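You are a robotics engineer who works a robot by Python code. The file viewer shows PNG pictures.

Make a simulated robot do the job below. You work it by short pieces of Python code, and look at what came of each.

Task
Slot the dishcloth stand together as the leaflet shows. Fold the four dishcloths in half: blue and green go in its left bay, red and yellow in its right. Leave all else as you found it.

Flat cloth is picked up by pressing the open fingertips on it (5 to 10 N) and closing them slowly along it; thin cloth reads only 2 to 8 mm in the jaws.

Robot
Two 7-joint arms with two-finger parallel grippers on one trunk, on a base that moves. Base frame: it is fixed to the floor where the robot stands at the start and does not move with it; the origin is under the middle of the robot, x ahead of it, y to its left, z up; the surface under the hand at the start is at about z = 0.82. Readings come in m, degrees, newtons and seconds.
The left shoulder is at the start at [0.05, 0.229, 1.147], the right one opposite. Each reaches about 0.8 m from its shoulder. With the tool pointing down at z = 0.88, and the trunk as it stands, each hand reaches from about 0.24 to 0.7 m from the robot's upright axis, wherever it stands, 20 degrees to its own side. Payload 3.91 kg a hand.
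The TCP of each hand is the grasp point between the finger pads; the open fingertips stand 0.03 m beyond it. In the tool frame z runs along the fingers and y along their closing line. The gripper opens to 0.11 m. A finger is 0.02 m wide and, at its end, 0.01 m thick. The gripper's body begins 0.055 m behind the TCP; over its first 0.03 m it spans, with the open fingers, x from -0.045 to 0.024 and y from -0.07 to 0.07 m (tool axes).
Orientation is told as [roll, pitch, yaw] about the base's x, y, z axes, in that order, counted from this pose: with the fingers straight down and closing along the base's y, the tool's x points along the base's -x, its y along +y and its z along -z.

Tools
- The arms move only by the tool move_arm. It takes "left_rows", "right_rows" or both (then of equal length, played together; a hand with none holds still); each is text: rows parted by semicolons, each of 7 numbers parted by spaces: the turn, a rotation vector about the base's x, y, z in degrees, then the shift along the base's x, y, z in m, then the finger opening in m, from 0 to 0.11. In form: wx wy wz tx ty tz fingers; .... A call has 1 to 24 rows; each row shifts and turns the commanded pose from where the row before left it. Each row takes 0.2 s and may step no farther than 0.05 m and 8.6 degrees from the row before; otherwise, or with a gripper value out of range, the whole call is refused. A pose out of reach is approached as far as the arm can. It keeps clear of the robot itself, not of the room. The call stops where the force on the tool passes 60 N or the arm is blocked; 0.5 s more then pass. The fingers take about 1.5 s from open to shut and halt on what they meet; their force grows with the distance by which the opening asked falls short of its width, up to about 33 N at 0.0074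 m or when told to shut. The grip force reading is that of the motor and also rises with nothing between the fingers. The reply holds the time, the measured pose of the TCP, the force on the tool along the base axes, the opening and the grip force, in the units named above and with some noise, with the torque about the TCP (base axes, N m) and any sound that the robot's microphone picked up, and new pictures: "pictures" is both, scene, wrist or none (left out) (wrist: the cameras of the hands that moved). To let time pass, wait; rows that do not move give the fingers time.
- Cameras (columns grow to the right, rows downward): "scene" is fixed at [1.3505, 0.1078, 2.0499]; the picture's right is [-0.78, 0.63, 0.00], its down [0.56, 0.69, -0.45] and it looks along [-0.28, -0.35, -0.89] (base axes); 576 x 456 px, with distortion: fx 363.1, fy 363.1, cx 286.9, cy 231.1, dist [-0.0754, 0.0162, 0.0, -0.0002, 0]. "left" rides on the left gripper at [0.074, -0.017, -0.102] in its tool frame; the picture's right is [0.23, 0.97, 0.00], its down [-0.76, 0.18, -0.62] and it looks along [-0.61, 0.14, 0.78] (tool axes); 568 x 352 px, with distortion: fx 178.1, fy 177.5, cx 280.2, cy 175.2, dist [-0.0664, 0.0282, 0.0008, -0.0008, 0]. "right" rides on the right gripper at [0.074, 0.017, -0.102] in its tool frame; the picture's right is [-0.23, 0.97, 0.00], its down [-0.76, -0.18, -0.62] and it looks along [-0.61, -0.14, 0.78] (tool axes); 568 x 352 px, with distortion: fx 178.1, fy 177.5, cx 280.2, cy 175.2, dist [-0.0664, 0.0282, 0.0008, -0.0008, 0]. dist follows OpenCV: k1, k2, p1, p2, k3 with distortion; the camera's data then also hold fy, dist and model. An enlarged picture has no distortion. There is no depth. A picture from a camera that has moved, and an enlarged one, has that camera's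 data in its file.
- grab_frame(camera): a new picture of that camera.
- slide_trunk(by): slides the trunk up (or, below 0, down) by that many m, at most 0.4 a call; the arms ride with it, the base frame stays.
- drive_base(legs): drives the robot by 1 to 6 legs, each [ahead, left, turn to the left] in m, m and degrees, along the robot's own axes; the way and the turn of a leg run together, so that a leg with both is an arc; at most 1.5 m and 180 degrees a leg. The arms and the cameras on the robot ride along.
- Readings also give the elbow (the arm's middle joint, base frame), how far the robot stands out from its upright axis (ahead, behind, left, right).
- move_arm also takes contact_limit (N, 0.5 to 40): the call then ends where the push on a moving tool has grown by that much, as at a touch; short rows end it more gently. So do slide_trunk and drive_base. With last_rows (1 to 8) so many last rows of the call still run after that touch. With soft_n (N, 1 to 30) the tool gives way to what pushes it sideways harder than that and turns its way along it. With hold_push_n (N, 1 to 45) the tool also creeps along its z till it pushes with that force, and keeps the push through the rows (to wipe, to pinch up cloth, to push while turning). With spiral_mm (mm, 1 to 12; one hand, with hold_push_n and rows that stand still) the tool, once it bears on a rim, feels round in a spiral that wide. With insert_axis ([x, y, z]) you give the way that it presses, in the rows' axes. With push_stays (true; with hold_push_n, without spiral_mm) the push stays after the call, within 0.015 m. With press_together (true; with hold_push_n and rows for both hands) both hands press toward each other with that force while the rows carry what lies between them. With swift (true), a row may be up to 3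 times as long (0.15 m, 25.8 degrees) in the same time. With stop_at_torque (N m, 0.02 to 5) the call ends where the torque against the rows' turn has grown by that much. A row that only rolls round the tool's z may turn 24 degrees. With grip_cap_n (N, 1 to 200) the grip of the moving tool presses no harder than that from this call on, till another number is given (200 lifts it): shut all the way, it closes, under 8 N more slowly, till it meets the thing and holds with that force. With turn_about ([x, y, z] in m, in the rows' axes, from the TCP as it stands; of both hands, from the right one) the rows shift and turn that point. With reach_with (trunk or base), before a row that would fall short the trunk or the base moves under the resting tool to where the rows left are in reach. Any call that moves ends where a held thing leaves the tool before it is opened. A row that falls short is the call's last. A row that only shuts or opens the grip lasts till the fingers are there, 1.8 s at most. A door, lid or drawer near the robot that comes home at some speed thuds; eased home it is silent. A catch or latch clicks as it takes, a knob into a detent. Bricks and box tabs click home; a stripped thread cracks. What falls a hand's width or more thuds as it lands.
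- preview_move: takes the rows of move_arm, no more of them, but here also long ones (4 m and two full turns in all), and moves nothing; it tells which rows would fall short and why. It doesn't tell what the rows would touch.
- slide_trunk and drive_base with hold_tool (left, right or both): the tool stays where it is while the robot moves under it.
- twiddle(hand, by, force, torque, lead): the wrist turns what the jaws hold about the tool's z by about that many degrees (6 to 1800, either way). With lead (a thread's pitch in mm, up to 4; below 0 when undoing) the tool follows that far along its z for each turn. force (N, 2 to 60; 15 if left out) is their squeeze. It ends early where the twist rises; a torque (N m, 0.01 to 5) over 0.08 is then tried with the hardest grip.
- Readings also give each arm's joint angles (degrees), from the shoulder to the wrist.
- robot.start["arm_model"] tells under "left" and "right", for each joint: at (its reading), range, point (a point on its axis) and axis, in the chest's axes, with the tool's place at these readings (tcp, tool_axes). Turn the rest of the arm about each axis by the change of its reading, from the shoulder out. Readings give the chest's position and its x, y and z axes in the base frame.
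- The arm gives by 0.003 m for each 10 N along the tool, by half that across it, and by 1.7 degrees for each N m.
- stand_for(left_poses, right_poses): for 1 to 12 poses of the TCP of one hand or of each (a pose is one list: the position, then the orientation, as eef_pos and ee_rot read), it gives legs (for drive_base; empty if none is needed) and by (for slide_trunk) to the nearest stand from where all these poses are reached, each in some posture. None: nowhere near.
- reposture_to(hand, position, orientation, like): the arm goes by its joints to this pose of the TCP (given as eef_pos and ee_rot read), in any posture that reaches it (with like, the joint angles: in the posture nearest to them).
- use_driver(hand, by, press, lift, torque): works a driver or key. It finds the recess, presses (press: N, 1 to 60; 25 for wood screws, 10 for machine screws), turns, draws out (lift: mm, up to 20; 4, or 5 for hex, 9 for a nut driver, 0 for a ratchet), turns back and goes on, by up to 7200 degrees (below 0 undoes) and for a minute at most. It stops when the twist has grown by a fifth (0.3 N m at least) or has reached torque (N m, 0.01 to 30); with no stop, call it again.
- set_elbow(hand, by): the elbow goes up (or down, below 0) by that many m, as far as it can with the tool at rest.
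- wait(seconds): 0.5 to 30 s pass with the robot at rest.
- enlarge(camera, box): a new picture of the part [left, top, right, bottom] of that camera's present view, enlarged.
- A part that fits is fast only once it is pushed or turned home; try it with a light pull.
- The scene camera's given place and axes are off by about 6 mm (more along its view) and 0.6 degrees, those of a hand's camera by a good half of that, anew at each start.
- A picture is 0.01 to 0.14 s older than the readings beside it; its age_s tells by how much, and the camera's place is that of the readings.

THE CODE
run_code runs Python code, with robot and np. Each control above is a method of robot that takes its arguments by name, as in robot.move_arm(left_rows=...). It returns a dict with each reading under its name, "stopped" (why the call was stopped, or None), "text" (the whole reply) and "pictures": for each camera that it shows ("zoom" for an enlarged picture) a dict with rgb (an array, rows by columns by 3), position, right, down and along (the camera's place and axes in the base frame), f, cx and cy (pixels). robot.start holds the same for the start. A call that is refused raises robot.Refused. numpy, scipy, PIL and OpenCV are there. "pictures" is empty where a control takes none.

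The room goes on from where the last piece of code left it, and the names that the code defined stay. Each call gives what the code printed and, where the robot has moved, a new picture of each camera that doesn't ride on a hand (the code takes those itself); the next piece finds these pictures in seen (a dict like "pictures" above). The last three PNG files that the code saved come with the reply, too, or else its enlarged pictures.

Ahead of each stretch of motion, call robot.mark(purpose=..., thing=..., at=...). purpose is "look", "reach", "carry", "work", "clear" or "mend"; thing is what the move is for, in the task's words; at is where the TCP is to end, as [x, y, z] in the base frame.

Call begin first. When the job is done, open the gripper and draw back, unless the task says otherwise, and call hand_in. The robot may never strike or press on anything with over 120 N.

Request:
begin()

```text
The code runs in /workdir/runs/start0.
time_s: 0.0
left_eef_pos: [0.4132, 0.039, 1.0923]
left_ee_rot: [-0.1, -0.4, 0.0]
left_wrist_force: [0.0, 0.0, 0.0]
left_ft_torque: [0.0, 0.0, 0.0]
left_width: 0.1101
left_gripper_force: 0.0
left_joint angles: [104.2, 21.5, -82.3, 98.0, -75.2, 100.5, -101.2]
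left_elbow: [0.336, 0.3241, 1.2218]
right_eef_pos: [0.4468, -0.306, 1.0543]
right_ee_rot: [0.3, 0.0, 0.2]
right_wrist_force: [0.0, 0.0, 0.0]
right_ft_torque: [0.0, 0.0, 0.0]
right_width: 0.1101
right_gripper_force: 0.0
right_joint angles: [109.6, 60.4, -97.5, 101.7, -78.3, 97.2, -138.8]
right_elbow: [0.211, -0.4891, 1.2011]
trunk travel left (down, up): [-0.367, 0.136]
robot x, y, heading: [0.0017, -0.0005, 0.2]
stands out: [0.5, 0.3, 0.38, 0.55]
chest position: [-0.0001, 0.0001, 1.1468]
chest axes: [[1.0, 0.0, 0.0], [0.0, 1.0, 0.0], [0.0, 0.0, 1.0]]
at 0 s; pictures: scene
```

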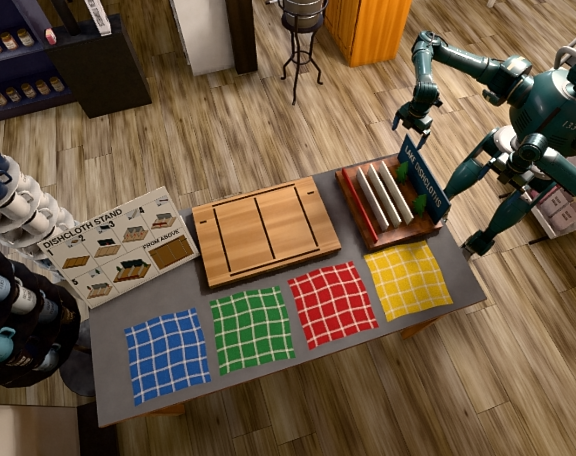

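```python
from PIL import Image
print(robot.start.keys())
s=robot.start['pictures']['scene']
print({k:v for k,v in s.items() if k!='rgb'})
def save(p,name):
    Image.fromarray(p['rgb']).save(name)
z=robot.enlarge(camera='scene',box=[30,180,210,320]); save(z['pictures']['zoom'],'a.png'); print(z['text'])
z=robot.enlarge(camera='scene',box=[320,120,470,260]); save(z['pictures']['zoom'],'b.png')
z=robot.enlarge(camera='scene',box=[180,165,350,300]); save(z['pictures']['zoom'],'c.png')
print({k:v for k,v in z['pictures']['zoom'].items() if k!='rgb'})
```

```text
dict_keys(['stopped', 'text', 'time_s', 'left_eef_pos', 'left_ee_rot', 'left_wrist_force', 'left_ft_torque', 'left_width', 'left_gripper_force', 'left_joint angles', 'left_elbow', 'right_eef_pos', 'right_ee_rot', 'right_wrist_force', 'right_ft_torque', 'right_width', 'right_gripper_force', 'right_joint angles', 'right_elbow', 'trunk travel left (down, up)', 'robot x, y, heading', 'stands out', 'chest position', 'chest axes', 'pictures', 'arm_model'])
{'position': array([1.3505, 0.1078, 2.0499]), 'right': array([-0.7774,  0.629 ,  0.    ]), 'down': array([ 0.5615,  0.694 , -0.4507]), 'along': array([-0.2835, -0.3504, -0.8927]), 'f': 363.1, 'cx': 286.9, 'cy': 231.1, 'fy': 363.1, 'dist': array([-0.0754,  0.0162,  0.    , -0.0002,  0.    ]), 'model': 'radial', 'age_s': 0.052}
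3.03 times; it has an f, cx and cy of its own
{'position': array([1.3505, 0.1078, 2.0499]), 'right': array([-0.7774,  0.629 ,  0.    ]), 'down': array([ 0.5615,  0.694 , -0.4507]), 'along': array([-0.2835, -0.3504, -0.8927]), 'f': 1211.0, 'cx': 362.0, 'cy': 222.3, 'age_s': 0.052}
at 0 s; pictures: a.png, b.png, c.png
```

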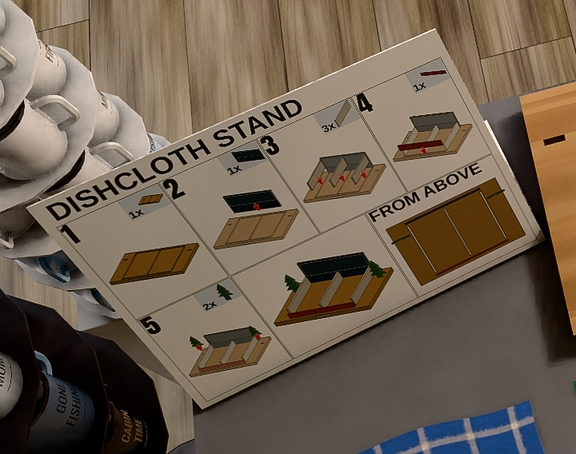

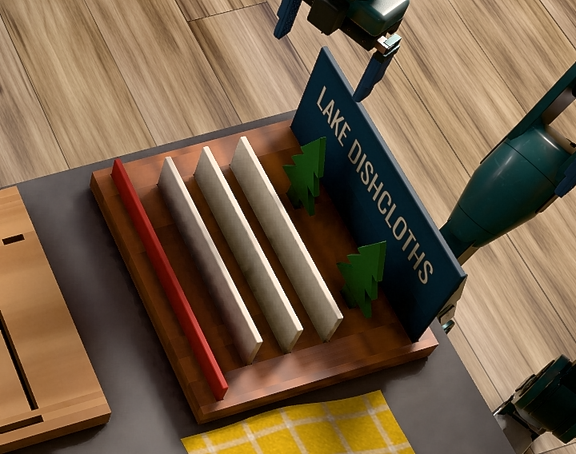

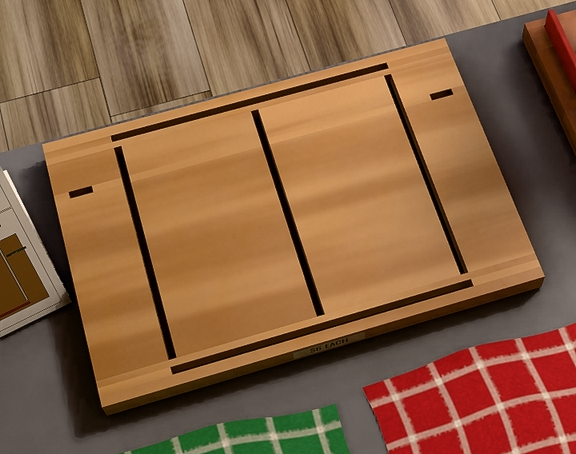

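```python
import cv2
def ray(p,u,v):
    K=np.array([[p['f'],0,p['cx']],[0,p.get('fy',p['f']),p['cy']],[0,0,1.]])
    d=np.array(p['dist'],float) if 'dist' in p and p['dist'] is not None else np.zeros(5)
    xy=cv2.undistortPointsIter(np.array([[[u,v]]],float),K,d,None,None,(3,50,1e-9))[0,0]
    r=xy[0]*np.array(p['right'])+xy[1]*np.array(p['down'])+np.array(p['along'])
    return np.array(p['position'],float),r/np.linalg.norm(r)
def bp(p,u,v,z):
    o,r=ray(p,u,v); return o+r*(z-o[2])/r[2]
def proj(p,P):
    P=np.atleast_2d(np.array(P,float))-np.array(p['position'])
    x=P@np.array(p['right']);y=P@np.array(p['down']);zz=P@np.array(p['along'])
    x=x/zz;y=y/zz
    if 'dist' in p and p['dist'] is not None:
        k1,k2,p1,p2,k3=p['dist']; r2=x*x+y*y; g=1+k1*r2+k2*r2*r2+k3*r2**3
        x,y=x*g+2*p1*x*y+p2*(r2+2*x*x), y*g+p1*(r2+2*y*y)+2*p2*x*y
    return np.stack([p['f']*x+p['cx'],p.get('fy',p['f'])*y+p['cy']],-1)
def topview(p,x0,x1,y0,y1,z,res=0.002,grid=0.1):
    # image: right = -y, up = +x
    xs=np.arange(x1,x0,-res);ys=np.arange(y1,y0,-res)
    Y,X=np.meshgrid(ys,xs)
    uv=proj(p,np.stack([X.ravel(),Y.ravel(),np.full(X.size,z)],-1)).reshape(X.shape+(2,)).astype(np.float32)
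    im=cv2.remap(p['rgb'],uv[...,0],uv[...,1],cv2.INTER_CUBIC)
    if grid:
        for x in np.arange(np.ceil(x0/grid)*grid,x1,grid):
            r=int(round((x1-x)/res)); cv2.line(im,(0,r),(12,r),(255,255,255),1); cv2.putText(im,'%.2f'%x,(14,r+4),0,0.4,(255,255,0),1)
        for y in np.arange(np.ceil(y0/grid)*grid,y1,grid):
            c=int(round((y1-y)/res)); cv2.line(im,(c,0),(c,12),(255,255,255),1); cv2.putText(im,'%.2f'%y,(c-14,24),0,0.35,(255,255,0),1)
    return im
S=robot.grab_frame(camera='scene')['pictures']['scene']
Image.fromarray(topview(S,-0.3,2.2,-1.6,0.8,0.82,res=0.0025,grid=0.2)).save('a.png')
z=robot.enlarge(camera='scene',box=[110,200,205,285]); save(z['pictures']['zoom'],'b.png')
z=robot.enlarge(camera='scene',box=[50,225,150,310]); save(z['pictures']['zoom'],'c.png')
print(robot.start['arm_model'])
```

```text
{'left': {'at': [104.22, 21.47, -82.31, 98.0, -75.2, 100.45, -101.18], 'range': [[-66.0, 170.0], [-23.0, 147.0], [-147.0, 147.0], [2.0, 144.0], [-164.0, 164.0], [-115.0, 115.0], [-172.0, 172.0]], 'point': [[0.05, 0.1646, 0.0], [0.05, 0.229, 0.0], [0.1339, 0.263, 0.0213], [0.336, 0.324, 0.0752], [0.373, 0.2361, 0.0981], [0.4118, 0.0394, 0.1358], [0.4122, 0.0393, 0.0808]], 'axis': [[0.0, -1.0, 0.0], [-0.2456, 0.0, 0.9694], [-0.9021, -0.366, -0.2286], [0.2909, -0.1245, -0.9486], [-0.1901, 0.9642, -0.1848], [0.9809, 0.1945, 0.0059], [-0.0065, 0.0023, 1.0]], 'slides': [False, False, False, False, False, False, False], 'tcp': [0.413, 0.039, -0.0542], 'tool_axes': [[-1.0, -0.0006, -0.0065], [-0.0006, 1.0, -0.0023], [0.0065, -0.0023, -1.0]]}, 'right': {'at': [109.65, 60.38, -97.53, 101.7, -78.33, 97.24, -138.8], 'range': [[-66.0, 170.0], [-23.0, 147.0], [-147.0, 147.0], [2.0, 144.0], [-164.0, 164.0], [-115.0, 115.0], [-172.0, 172.0]], 'point': [[0.05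, -0.1646, 0.0], [0.05, -0.229, 0.0], [0.0933, -0.3098, 0.0155], [0.2114, -0.4887, 0.0548], [0.2954, -0.4408, 0.0712], [0.4471, -0.3069, 0.0975], [0.447, -0.3066, 0.0425]], 'axis': [[0.0, -1.0, 0.0], [0.3362, 0.0, -0.9418], [0.4654, -0.8694, 0.1662], [-0.226, 0.0648, 0.972], [0.7436, 0.656, 0.1292], [-0.662, 0.7495, 0.0042], [-0.0004, 0.0053, -1.0]], 'slides': [False, False, False, False, False, False, False], 'tcp': [0.447, -0.3059, -0.0925], 'tool_axes': [[-1.0, -0.0043, 0.0003], [-0.0043, 1.0, 0.0053], [-0.0004, 0.0053, -1.0]]}}
at 0 s; pictures: a.png, b.png, c.png
```

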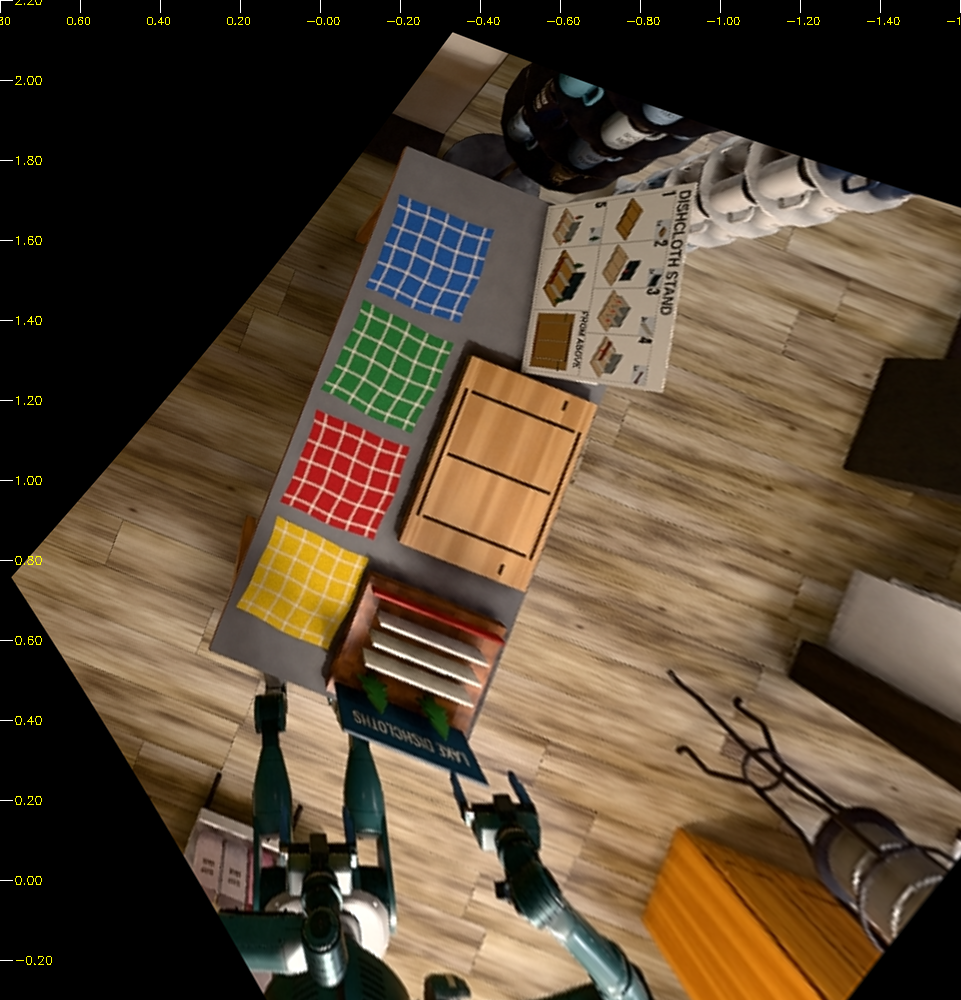

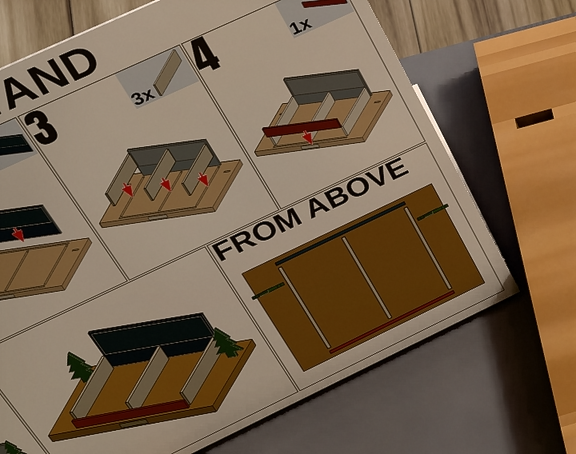

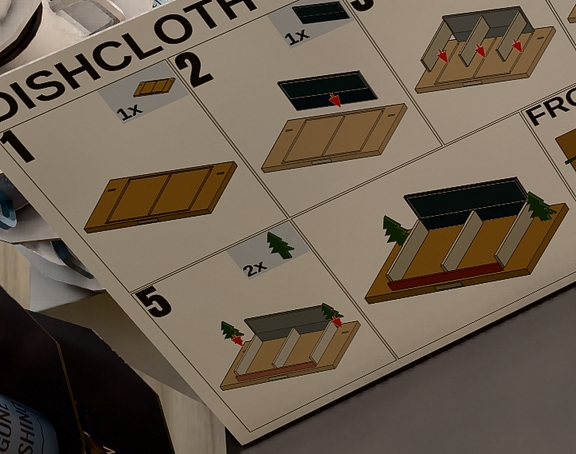

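```python
L=robot.grab_frame(camera='left')['pictures']['left'];R=robot.grab_frame(camera='right')['pictures']['right']
L0,R0,S0=L,R,S
for p,n in((L,'a.png'),(R,'b.png')):
    Image.fromarray(p['rgb']).resize((1136,704),Image.LANCZOS).save(n); print({k:v for k,v in p.items() if k!='rgb'})
Image.fromarray(S['rgb']).resize((1440,1140),Image.LANCZOS).save('c.png')
```

```text
{'position': array([0.3383, 0.0215, 1.1934]), 'right': array([-0.228 ,  0.9736, -0.0052]), 'down': array([0.7579, 0.1809, 0.6267]), 'along': array([ 0.6112,  0.1389, -0.7792]), 'f': 178.1, 'cx': 280.2, 'cy': 175.2, 'fy': 177.5, 'dist': array([-0.0664,  0.0282,  0.0008, -0.0008,  0.    ]), 'model': 'radial', 'age_s': 0.037}
{'position': array([ 0.3717, -0.2897,  1.1558]), 'right': array([0.2229, 0.9749, 0.0031]), 'down': array([ 0.7633, -0.1765,  0.6215]), 'along': array([ 0.6064, -0.1361, -0.7834]), 'f': 178.1, 'cx': 280.2, 'cy': 175.2, 'fy': 177.5, 'dist': array([-0.0664,  0.0282,  0.0008, -0.0008,  0.    ]), 'model': 'radial', 'age_s': 0.046}
at 0 s; pictures: a.png, b.png, c.png
```

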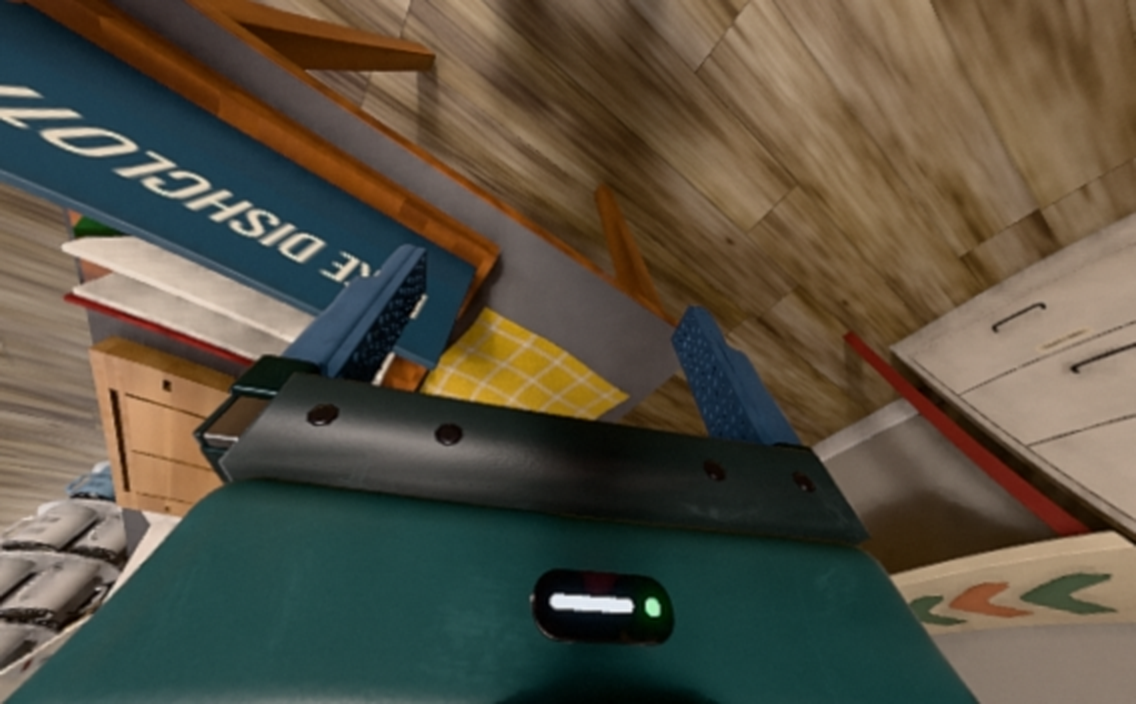

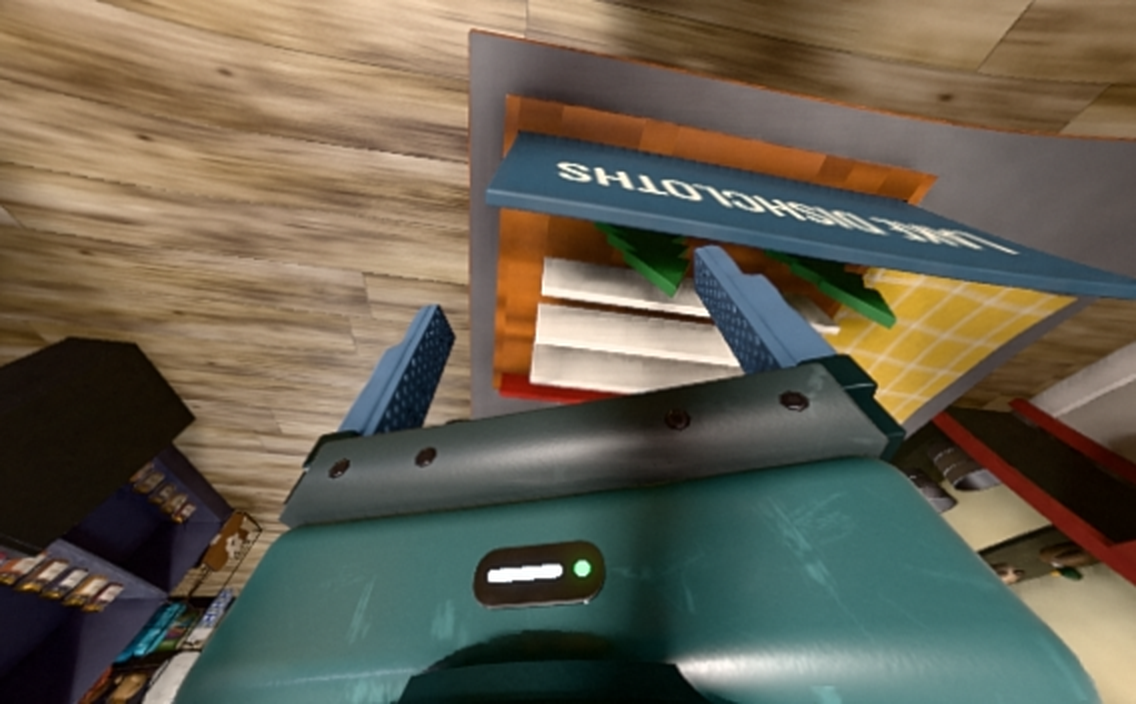

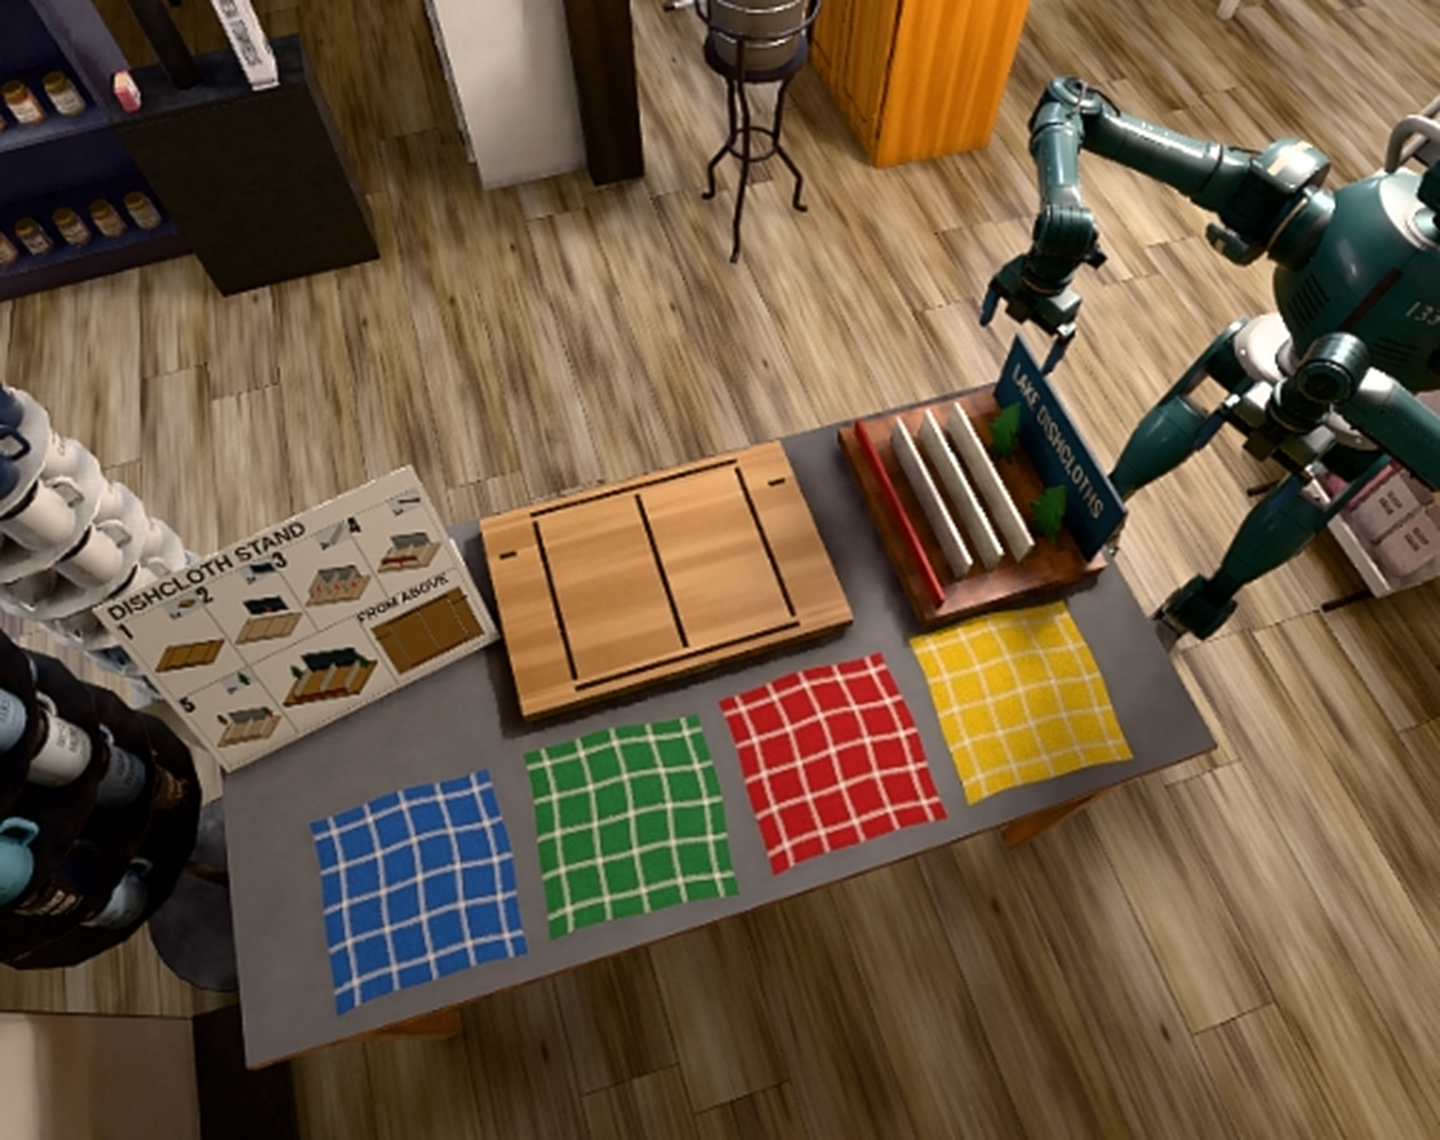

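```python
def tri(obs):
    A=np.zeros((3,3));b=np.zeros(3);rs=[]
    for p,u,v in obs:
        o,r=ray(p,u,v);M=np.eye(3)-np.outer(r,r);A+=M;b+=M@o;rs.append((o,M))
    X=np.linalg.solve(A,b)
    return X,[round(float(np.linalg.norm(M@(X-o))),4) for o,M in rs]
def zoom(cam,box,name=None):
    z=robot.enlarge(camera=cam,box=box)['pictures']['zoom']
    if name: save(z,name)
    return z
np.set_printoptions(precision=4,suppress=True)
ZR=zoom('right',[220,5,400,150],'a.png'); ZL=zoom('left',[190,100,350,220],'b.png'); ZS=zoom('scene',[365,165,495,310],'c.png')
for z in (ZR,ZL,ZS): print(z['rgb'].shape)
```

```text
(351, 568, 3)
(351, 568, 3)
(454, 576, 3)
at 0 s; pictures: a.png, b.png, c.png
```

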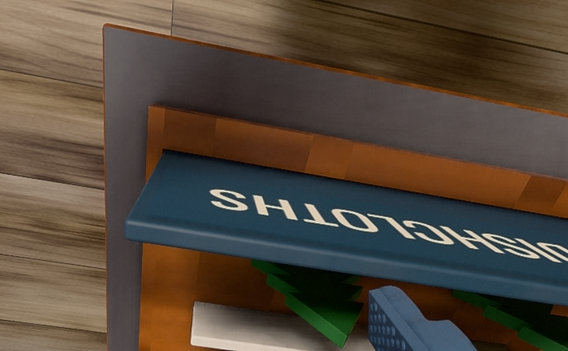

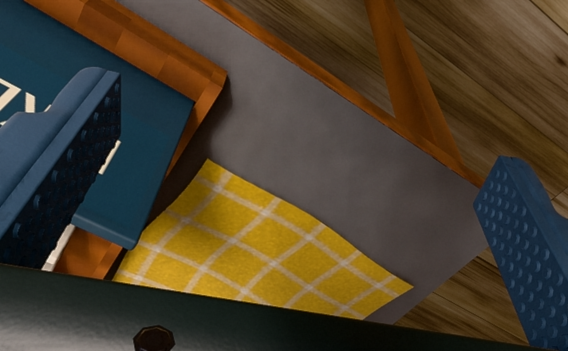

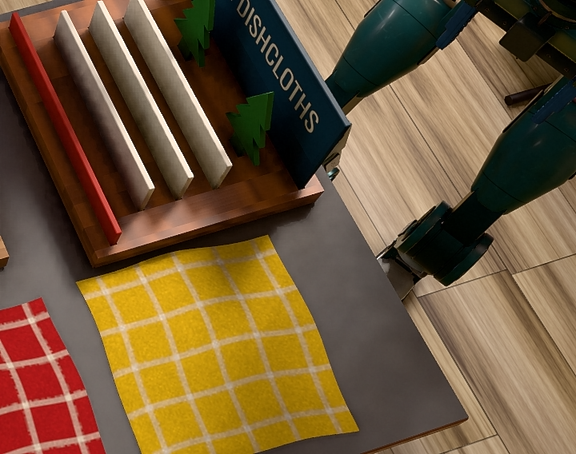

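```python
ZB=zoom('scene',[320,120,470,260])
print('yellow c1',tri([(ZL,208,158),(ZS,270,236)]))
print('yellow c2',tri([(ZL,413,287),(ZS,358,431)]))
print('tray top corner',tri([(ZL,227,73),(ZS,324,192),(R0,468,88)]))
print('sign top corner L(+x)',tri([(ZL,131,250),(ZS,347,126)]))
print('sign top corner R(+x)',tri([(ZR,125,238),(ZB,323,48)]))
print('sign bottom corner L',tri([(ZL,195,102),(ZS,304,187)]))
print('tree tip',tri([(ZR,343,345),(ZB,324,138)]), tri([(R0,446,162),(ZB,385,242)]))
print('div3 corner',tri([(ZR,191,343),(ZB,240,139)]))
for z in (0.80,0.81,0.82):
  print(z,[bp(S0,u/2.5,v/2.5,z)[:2] for u,v in [(1215,746),(248,1066),(222,770)]],bp(ZR,104,27,z))
```

```text
yellow c1 (array([ 0.5806, -0.0141,  0.8267]), [0.0015, 0.0015])
yellow c2 (array([0.6891, 0.2094, 0.8254]), [0.0021, 0.0021])
tray top corner (array([ 0.4966, -0.0073,  0.8495]), [0.0039, 0.0019, 0.0036])
sign top corner L(+x) (array([ 0.5255, -0.0303,  1.0053]), [0.0007, 0.0007])
sign top corner R(+x) (array([ 0.4069, -0.3328,  1.0063]), [0.0044, 0.0044])
sign bottom corner L (array([ 0.5164, -0.0271,  0.8559]), [0.0006, 0.0006])
tree tip (array([ 0.483 , -0.2524,  0.982 ]), [0.003, 0.003]) (array([ 0.5346, -0.1159,  0.9792]), [0.0015, 0.0015])
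div3 corner (array([ 0.5055, -0.3391,  0.9076]), [0.0051, 0.0051])
0.8 [array([0.5662, 0.2805]), array([ 1.8407, -0.2199]), array([ 1.6954, -0.5881])] [ 0.3287 -0.3494  0.8   ]
0.81 [array([0.5724, 0.2792]), array([ 1.8368, -0.2173]), array([ 1.6926, -0.5826])] [ 0.3299 -0.3477  0.81  ]
0.82 [array([0.5787, 0.2778]), array([ 1.8329, -0.2147]), array([ 1.6899, -0.577 ])] [ 0.3311 -0.346   0.82  ]
at 0 s; pictures: 013_zoom.png
```

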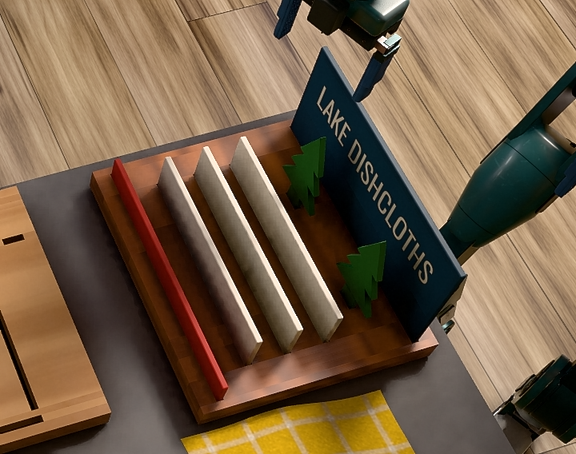

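```python
def topview2(p,x0,x1,y0,y1,z,res,grid):
    im=topview(p,x0,x1,y0,y1,z,res,0)
    xs=np.arange(x1,x0,-res);ys=np.arange(y1,y0,-res)
    Y,X=np.meshgrid(ys,xs);P=np.stack([X,Y,np.full(X.shape,z)],-1)-p['position']
    c=(P@p['along'])/np.linalg.norm(P,axis=-1); im[c<0.42]=0
    for x in np.arange(np.ceil(x0/grid)*grid,x1,grid):
        r=int(round((x1-x)/res)); cv2.line(im,(0,r),(im.shape[1],r),(200,200,200),1); cv2.putText(im,'%.1f'%x,(14,r-2),0,0.4,(255,255,0),1)
    for y in np.arange(np.ceil(y0/grid)*grid,y1,grid):
        c=int(round((y1-y)/res)); cv2.line(im,(c,0),(c,im.shape[0]),(200,200,200),1); cv2.putText(im,'%.1f'%y,(c+2,24),0,0.4,(255,255,0),1)
    return im
Image.fromarray(topview2(S0,-1.5,3,-2.5,2.5,0,0.005,0.5)).save('a.png')
Image.fromarray(topview2(L0,-1.5,3,-2.5,2.5,0,0.005,0.5)).save('b.png')
Image.fromarray(topview2(R0,-1.5,3,-2.5,2.5,0,0.005,0.5)).save('c.png')
```

```text
at 0 s; pictures: a.png, b.png, c.png
```

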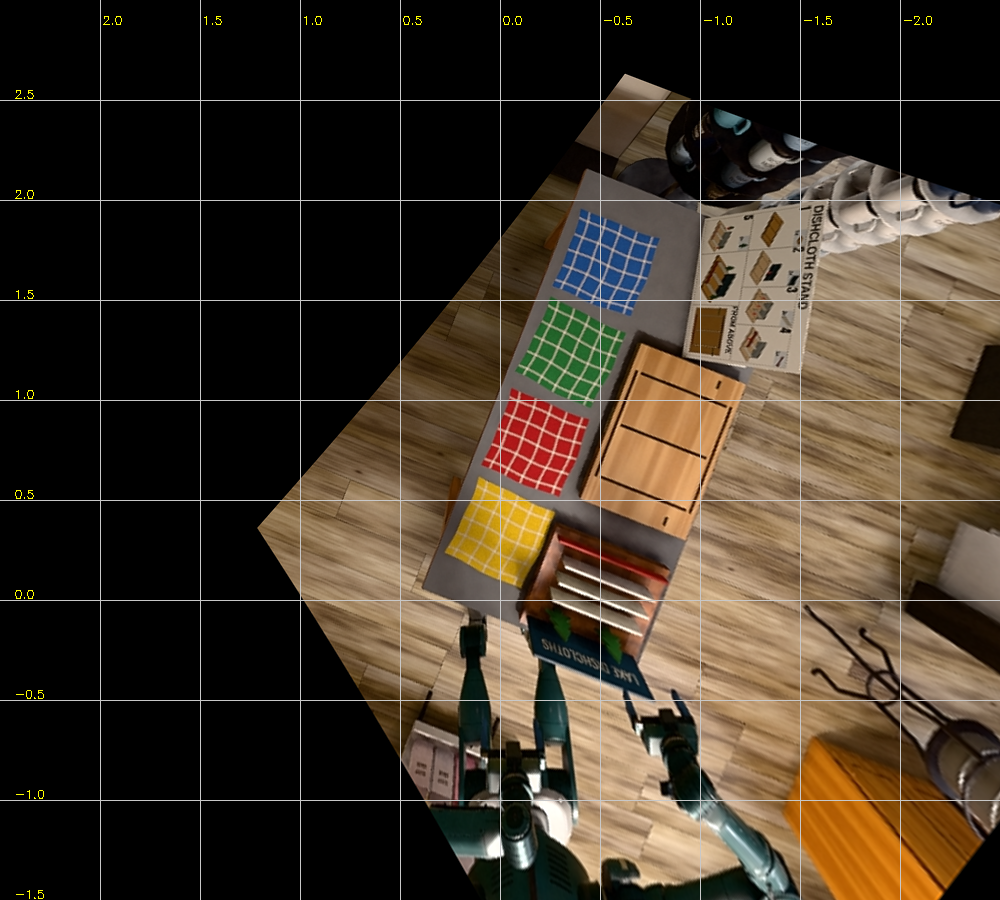

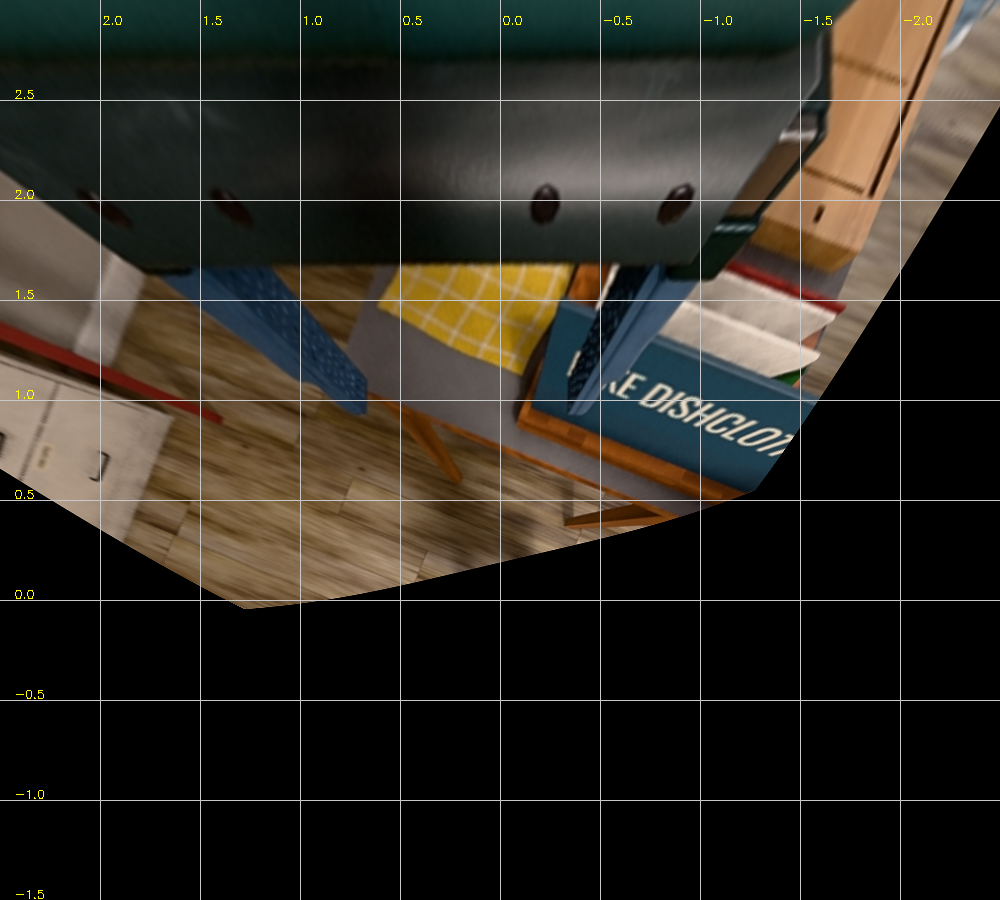

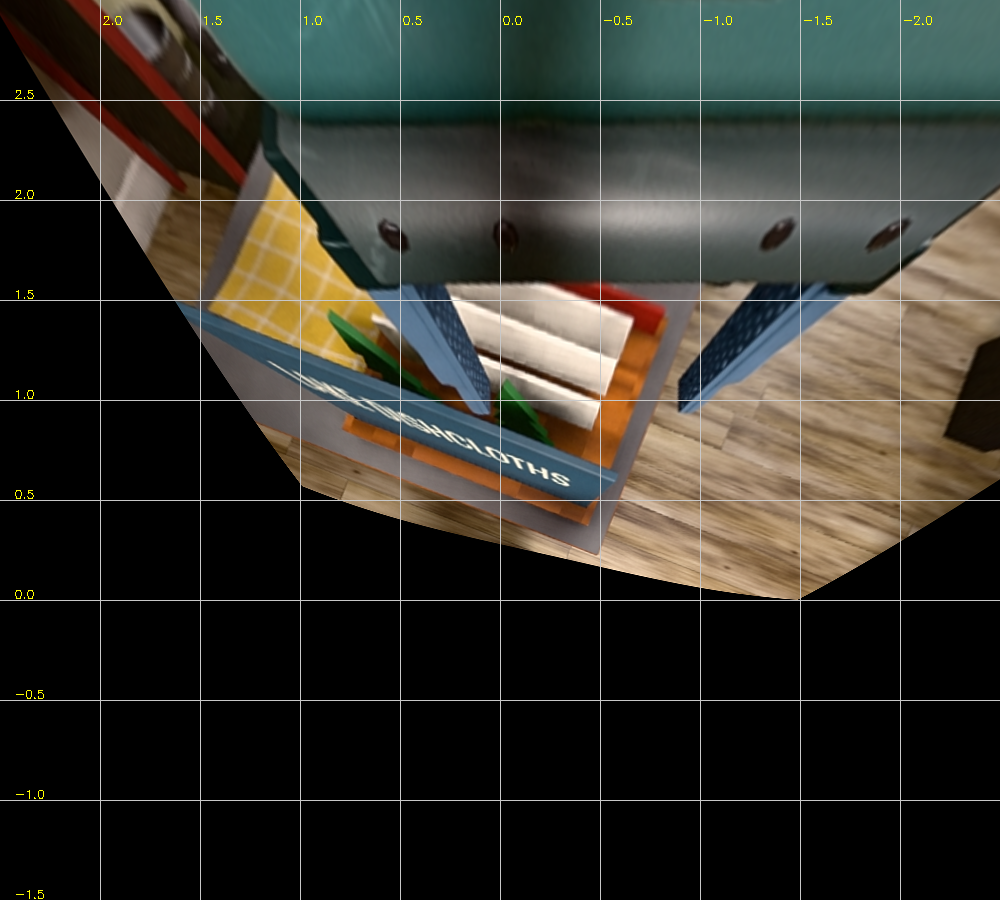

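```python
print(tri([(L0,423.5,167.5),(R0,506,201.5)]))
TH=np.radians(-111.44); O=np.array([1.2058,0.0316,0.])
RT=np.array([[np.cos(TH),-np.sin(TH),0],[np.sin(TH),np.cos(TH),0],[0,0,1]])
def toT(P): return (np.array(P)-O)@RT
def toB(P): return np.array(P)@RT.T+O
def camT(p):
    q=dict(p); q['position']=toT(p['position'])
    for k in('right','down','along'): q[k]=np.array(p[k])@RT
    return q
print('robot',toT([0,0,0]))
ST=camT(S0)
Image.fromarray(topview(ST,-0.1,0.8,-0.8,0.8,0.823,0.00125,0.1)).save('a.png')
zoom('left',[400,90,568,330],'b.png');zoom('right',[430,160,568,330],'c.png')
```

```text
(array([ 0.3135, -0.2233,  1.249 ]), [0.125, 0.125])
robot [ 0.4702 -1.1108  0.    ]
at 0 s; pictures: a.png, b.png, c.png
```

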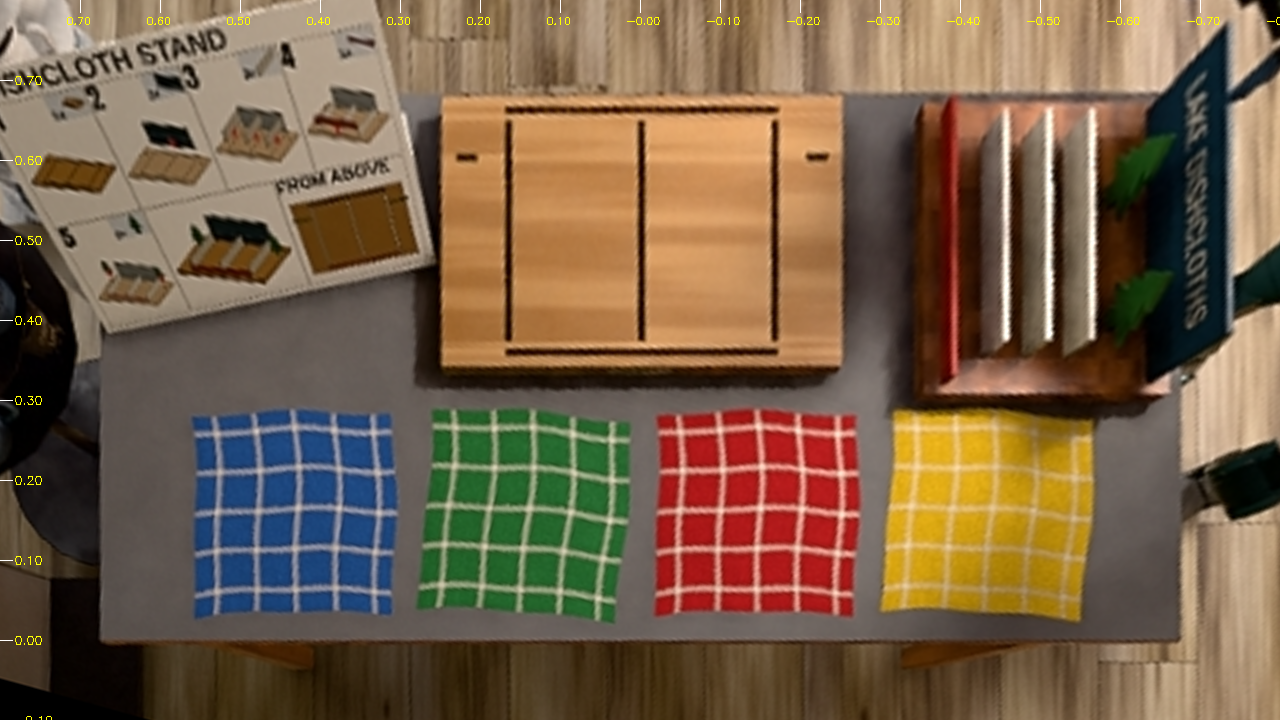

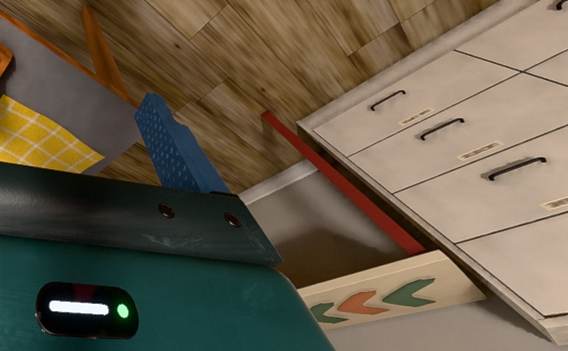

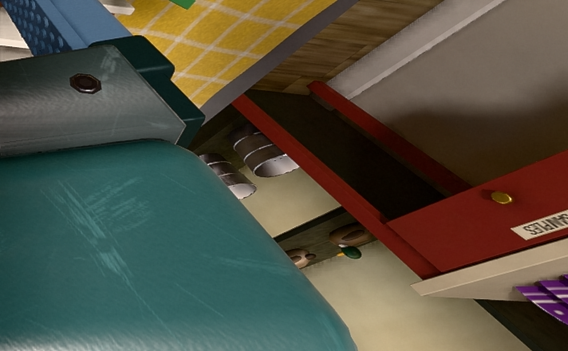

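```python
Z1=zoom('scene',[185,190,280,265],'a.png');Z2=zoom('scene',[255,165,350,240],'b.png');Z3=zoom('scene',[335,195,430,270],'c.png')
```

```text
at 0 s; pictures: a.png, b.png, c.png
```

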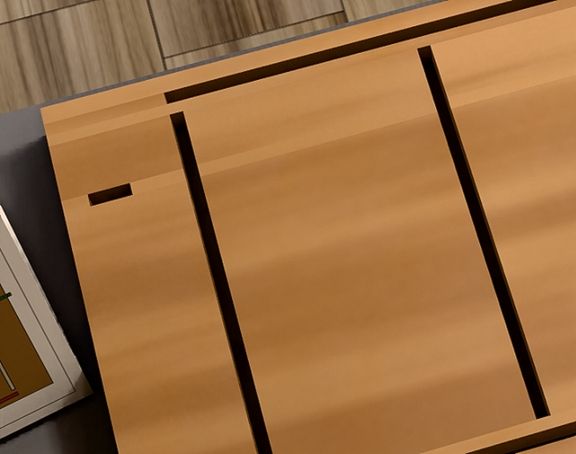

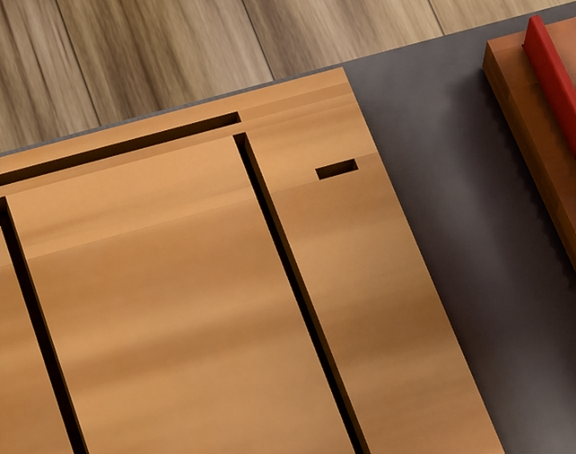

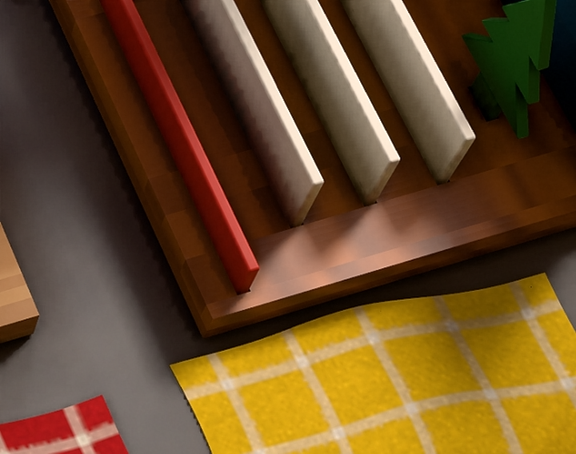

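```python
Z4=zoom('scene',[330,125,425,200],'a.png');Z5=zoom('scene',[375,160,470,235],'b.png');Z6=zoom('scene',[420,40,576,270],'c.png')
```

```text
at 0 s; pictures: a.png, b.png, c.png
```

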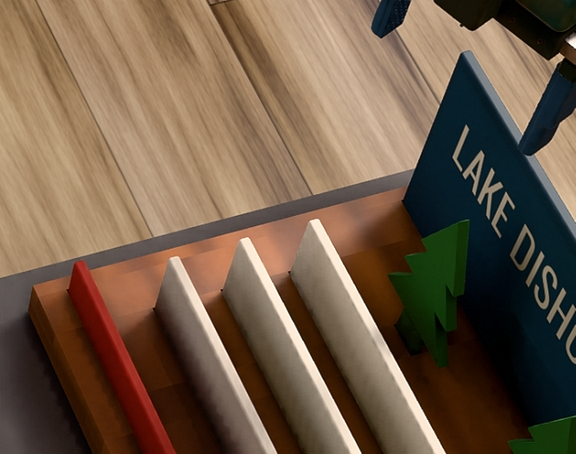

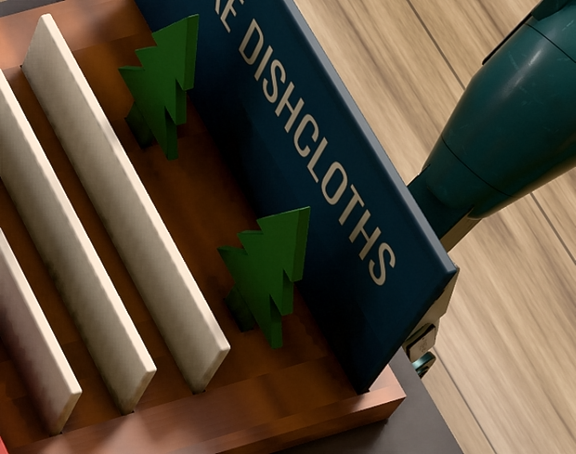

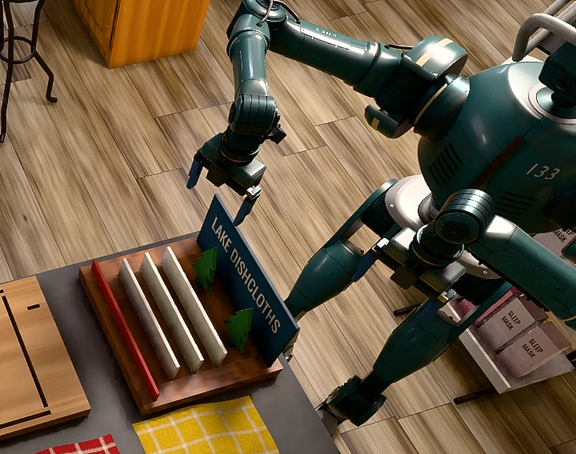

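```python
def bT(p,u,v,z): return toT(bp(p,u,v,z))
def height(p,uvb,uvt,z0,p2=None):
    B=bp(p,*uvb,z0); o,r=ray(p2 or p,*uvt)
    t=np.dot(B[:2]-o[:2],r[:2])/np.dot(r[:2],r[:2]); P=o+t*r
    return toT(B),toT(P)
ZT=0.823
print('base corner',height(Z3,(31,333),(39,316),ZT))
print('tray corner',height(Z3,(204,337),(211,320),ZT),height(Z5,(386,419),(405,396),ZT))
zb=0.848
print('back slot',[bT(Z1,*q,zb) for q in[(163,93),(167,104)]],[bT(Z2,*q,zb) for q in[(237,111),(241,122)]])
print('divL',[bT(Z1,*q,zb) for q in[(169,114),(184,111)]])
print('divM',[bT(Z1,*q,zb) for q in[(417,48),(430,45),(537,419),(551,415)]])
print('divR',[bT(Z2,*q,zb) for q in[(232,135),(245,132)]])
print('treeL',[bT(Z1,*q,zb) for q in[(88,194),(130,182),(133,195),(91,207)]])
print('treeR',[bT(Z2,*q,zb) for q in[(315,169),(354,158),(358,169),(319,181)]])
print('base corners',bT(Z1,40,107,zb),bT(Z2,343,67,zb),bT(Z3,39,316,zb))
print('rail',height(Z3,(243,293),(254,270),zb),height(Z4,(68,291),(76,262),zb))
print('d1',height(Z3,(297,226),(316,184),zb),height(Z4,(154,309),(171,258),zb))
print('d2',height(Z3,(368,205),(392,162),zb),height(Z4,(222,290),(241,239),zb))
print('d3',height(Z3,(440,183),(467,140),zb),height(Z4,(290,271),(310,220),zb))
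print('sign',height(Z5,(362,393),(451,270),zb),height(Z4,(403,200),(463,52),zb))
print('tree near',bT(Z5,243,332,zb),bT(Z5,227,300,zb),toT([0.5346,-0.1159,0.9792]),toT([0.483,-0.2524,0.982]))
print('tree far',bT(Z5,141,150,zb),bT(Z5,126,120,zb))
print(toT([0.5255,-0.0303,1.0053]),toT([0.4069,-0.3328,1.0063]))
```

```text
base corner (array([ 0.3318, -0.2437,  0.823 ]), array([ 0.3309, -0.2448,  0.8497]))
tray corner (array([ 0.297 , -0.3447,  0.823 ]), array([ 0.2976, -0.3441,  0.8478])) (array([ 0.2962, -0.6409,  0.823 ]), array([ 0.2963, -0.6408,  0.8551]))
back slot [array([0.6488, 0.1673, 0.848 ]), array([0.64  , 0.1666, 0.848 ])] [array([ 0.6498, -0.168 ,  0.848 ]), array([ 0.6407, -0.1678,  0.848 ])]
divL [array([0.6324, 0.167 , 0.848 ]), array([0.6317, 0.1574, 0.848 ])]
divM [array([0.6325, 0.0037, 0.848 ]), array([ 0.6322, -0.0049,  0.848 ]), array([0.3616, 0.0035, 0.848 ]), array([ 0.3615, -0.0051,  0.848 ])]
divR [array([ 0.6328, -0.159 ,  0.848 ]), array([ 0.6325, -0.1679,  0.848 ])]
treeL [array([0.591 , 0.2274, 0.848 ]), array([0.5915, 0.2007, 0.848 ]), array([0.5819, 0.2008, 0.848 ]), array([0.5814, 0.2275, 0.848 ])]
treeR [array([ 0.5915, -0.2023,  0.848 ]), array([ 0.5919, -0.2293,  0.848 ]), array([ 0.5831, -0.2289,  0.848 ]), array([ 0.582 , -0.2018,  0.848 ])]
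base corners [0.6622 0.2442 0.848 ] [ 0.6619 -0.2462  0.848 ] [ 0.3316 -0.2453  0.848 ]
rail (array([ 0.3084, -0.37  ,  0.848 ]), array([ 0.3087, -0.3696,  0.8802])) (array([ 0.6418, -0.3667,  0.848 ]), array([ 0.6413, -0.3675,  0.8809]))
d1 (array([ 0.3404, -0.4206,  0.848 ]), array([ 0.3418, -0.4194,  0.9023])) (array([ 0.6103, -0.417 ,  0.848 ]), array([ 0.6095, -0.4181,  0.9055]))
d2 (array([ 0.3405, -0.469 ,  0.848 ]), array([ 0.3411, -0.4686,  0.9039])) (array([ 0.6109, -0.4673,  0.848 ]), array([ 0.6101, -0.4682,  0.905 ]))
d3 (array([ 0.3411, -0.5188,  0.848 ]), array([ 0.3414, -0.5186,  0.9035])) (array([ 0.6115, -0.5181,  0.848 ]), array([ 0.6112, -0.5184,  0.9043]))
sign (array([ 0.309, -0.62 ,  0.848]), array([ 0.3123, -0.6181,  0.9961])) (array([ 0.6436, -0.6183,  0.848 ]), array([ 0.6452, -0.6166,  0.9958]))
tree near [ 0.3725 -0.5678  0.848 ] [ 0.3974 -0.5687  0.848 ] [ 0.3826 -0.5708  0.9792] [ 0.5286 -0.569   0.982 ]
tree far [ 0.5218 -0.5662  0.848 ] [ 0.5474 -0.5671  0.848 ]
[ 0.3063 -0.6106  1.0053] [ 0.6312 -0.6104  1.0063]
at 0 s; pictures: none, as the robot has not moved
```

```python
from scipy.spatial.transform import Rotation as Rot, Slerp
from scipy.interpolate import CubicSpline, PchipInterpolator
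RZ0=np.diag([-1.,1,-1])
def Rof(e): return Rot.from_euler('xyz',e,degrees=True).as_matrix()@RZ0
def eof(Rm): return Rot.from_matrix(Rm@RZ0).as_euler('xyz',degrees=True)
last=robot.start
def pose(h,r=None):
    r=r or last
    return np.array(r[h+'_eef_pos'],float),Rof(r[h+'_ee_rot'])
def overlay(p,segs,name=None,scale=2,col=(255,0,255)):
    im=cv2.resize(p['rgb'],None,fx=scale,fy=scale,interpolation=cv2.INTER_CUBIC)
    for sg in segs:
        sg=np.array(sg,float)
        pts=np.concatenate([np.linspace(sg[i],sg[i+1],12) for i in range(len(sg)-1)])
        ok=((pts-p['position'])@p['along'])>0.02
        uv=(proj(p,pts[ok])+0.5)*scale-0.5
        if len(uv)>1: cv2.polylines(im,[np.round(uv*16).astype(np.int32)],False,col,1,cv2.LINE_AA,4)
    if name: Image.fromarray(im).save(name)
    return im
def fingsegs(h,w,r=None):
    P,Rm=pose(h,r);out=[]
    for s in(-1,1):
        out.append([P+Rm@np.array(q) for q in[(0.01,s*w/2,-0.03),(0.01,s*w/2,0.03),(-0.01,s*w/2,0.03),(-0.01,s*w/2,-0.03)]])
    return out
Za=zoom('right',[165,140,245,225]);Zb=zoom('right',[335,110,425,195])
overlay(Za,fingsegs('right',0.11),'a.png');overlay(Zb,fingsegs('right',0.11),'b.png')
ZR2=zoom('right',[400,70,568,180],'c.png')
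```

```text
at 0 s; pictures: a.png, b.png, c.png
```

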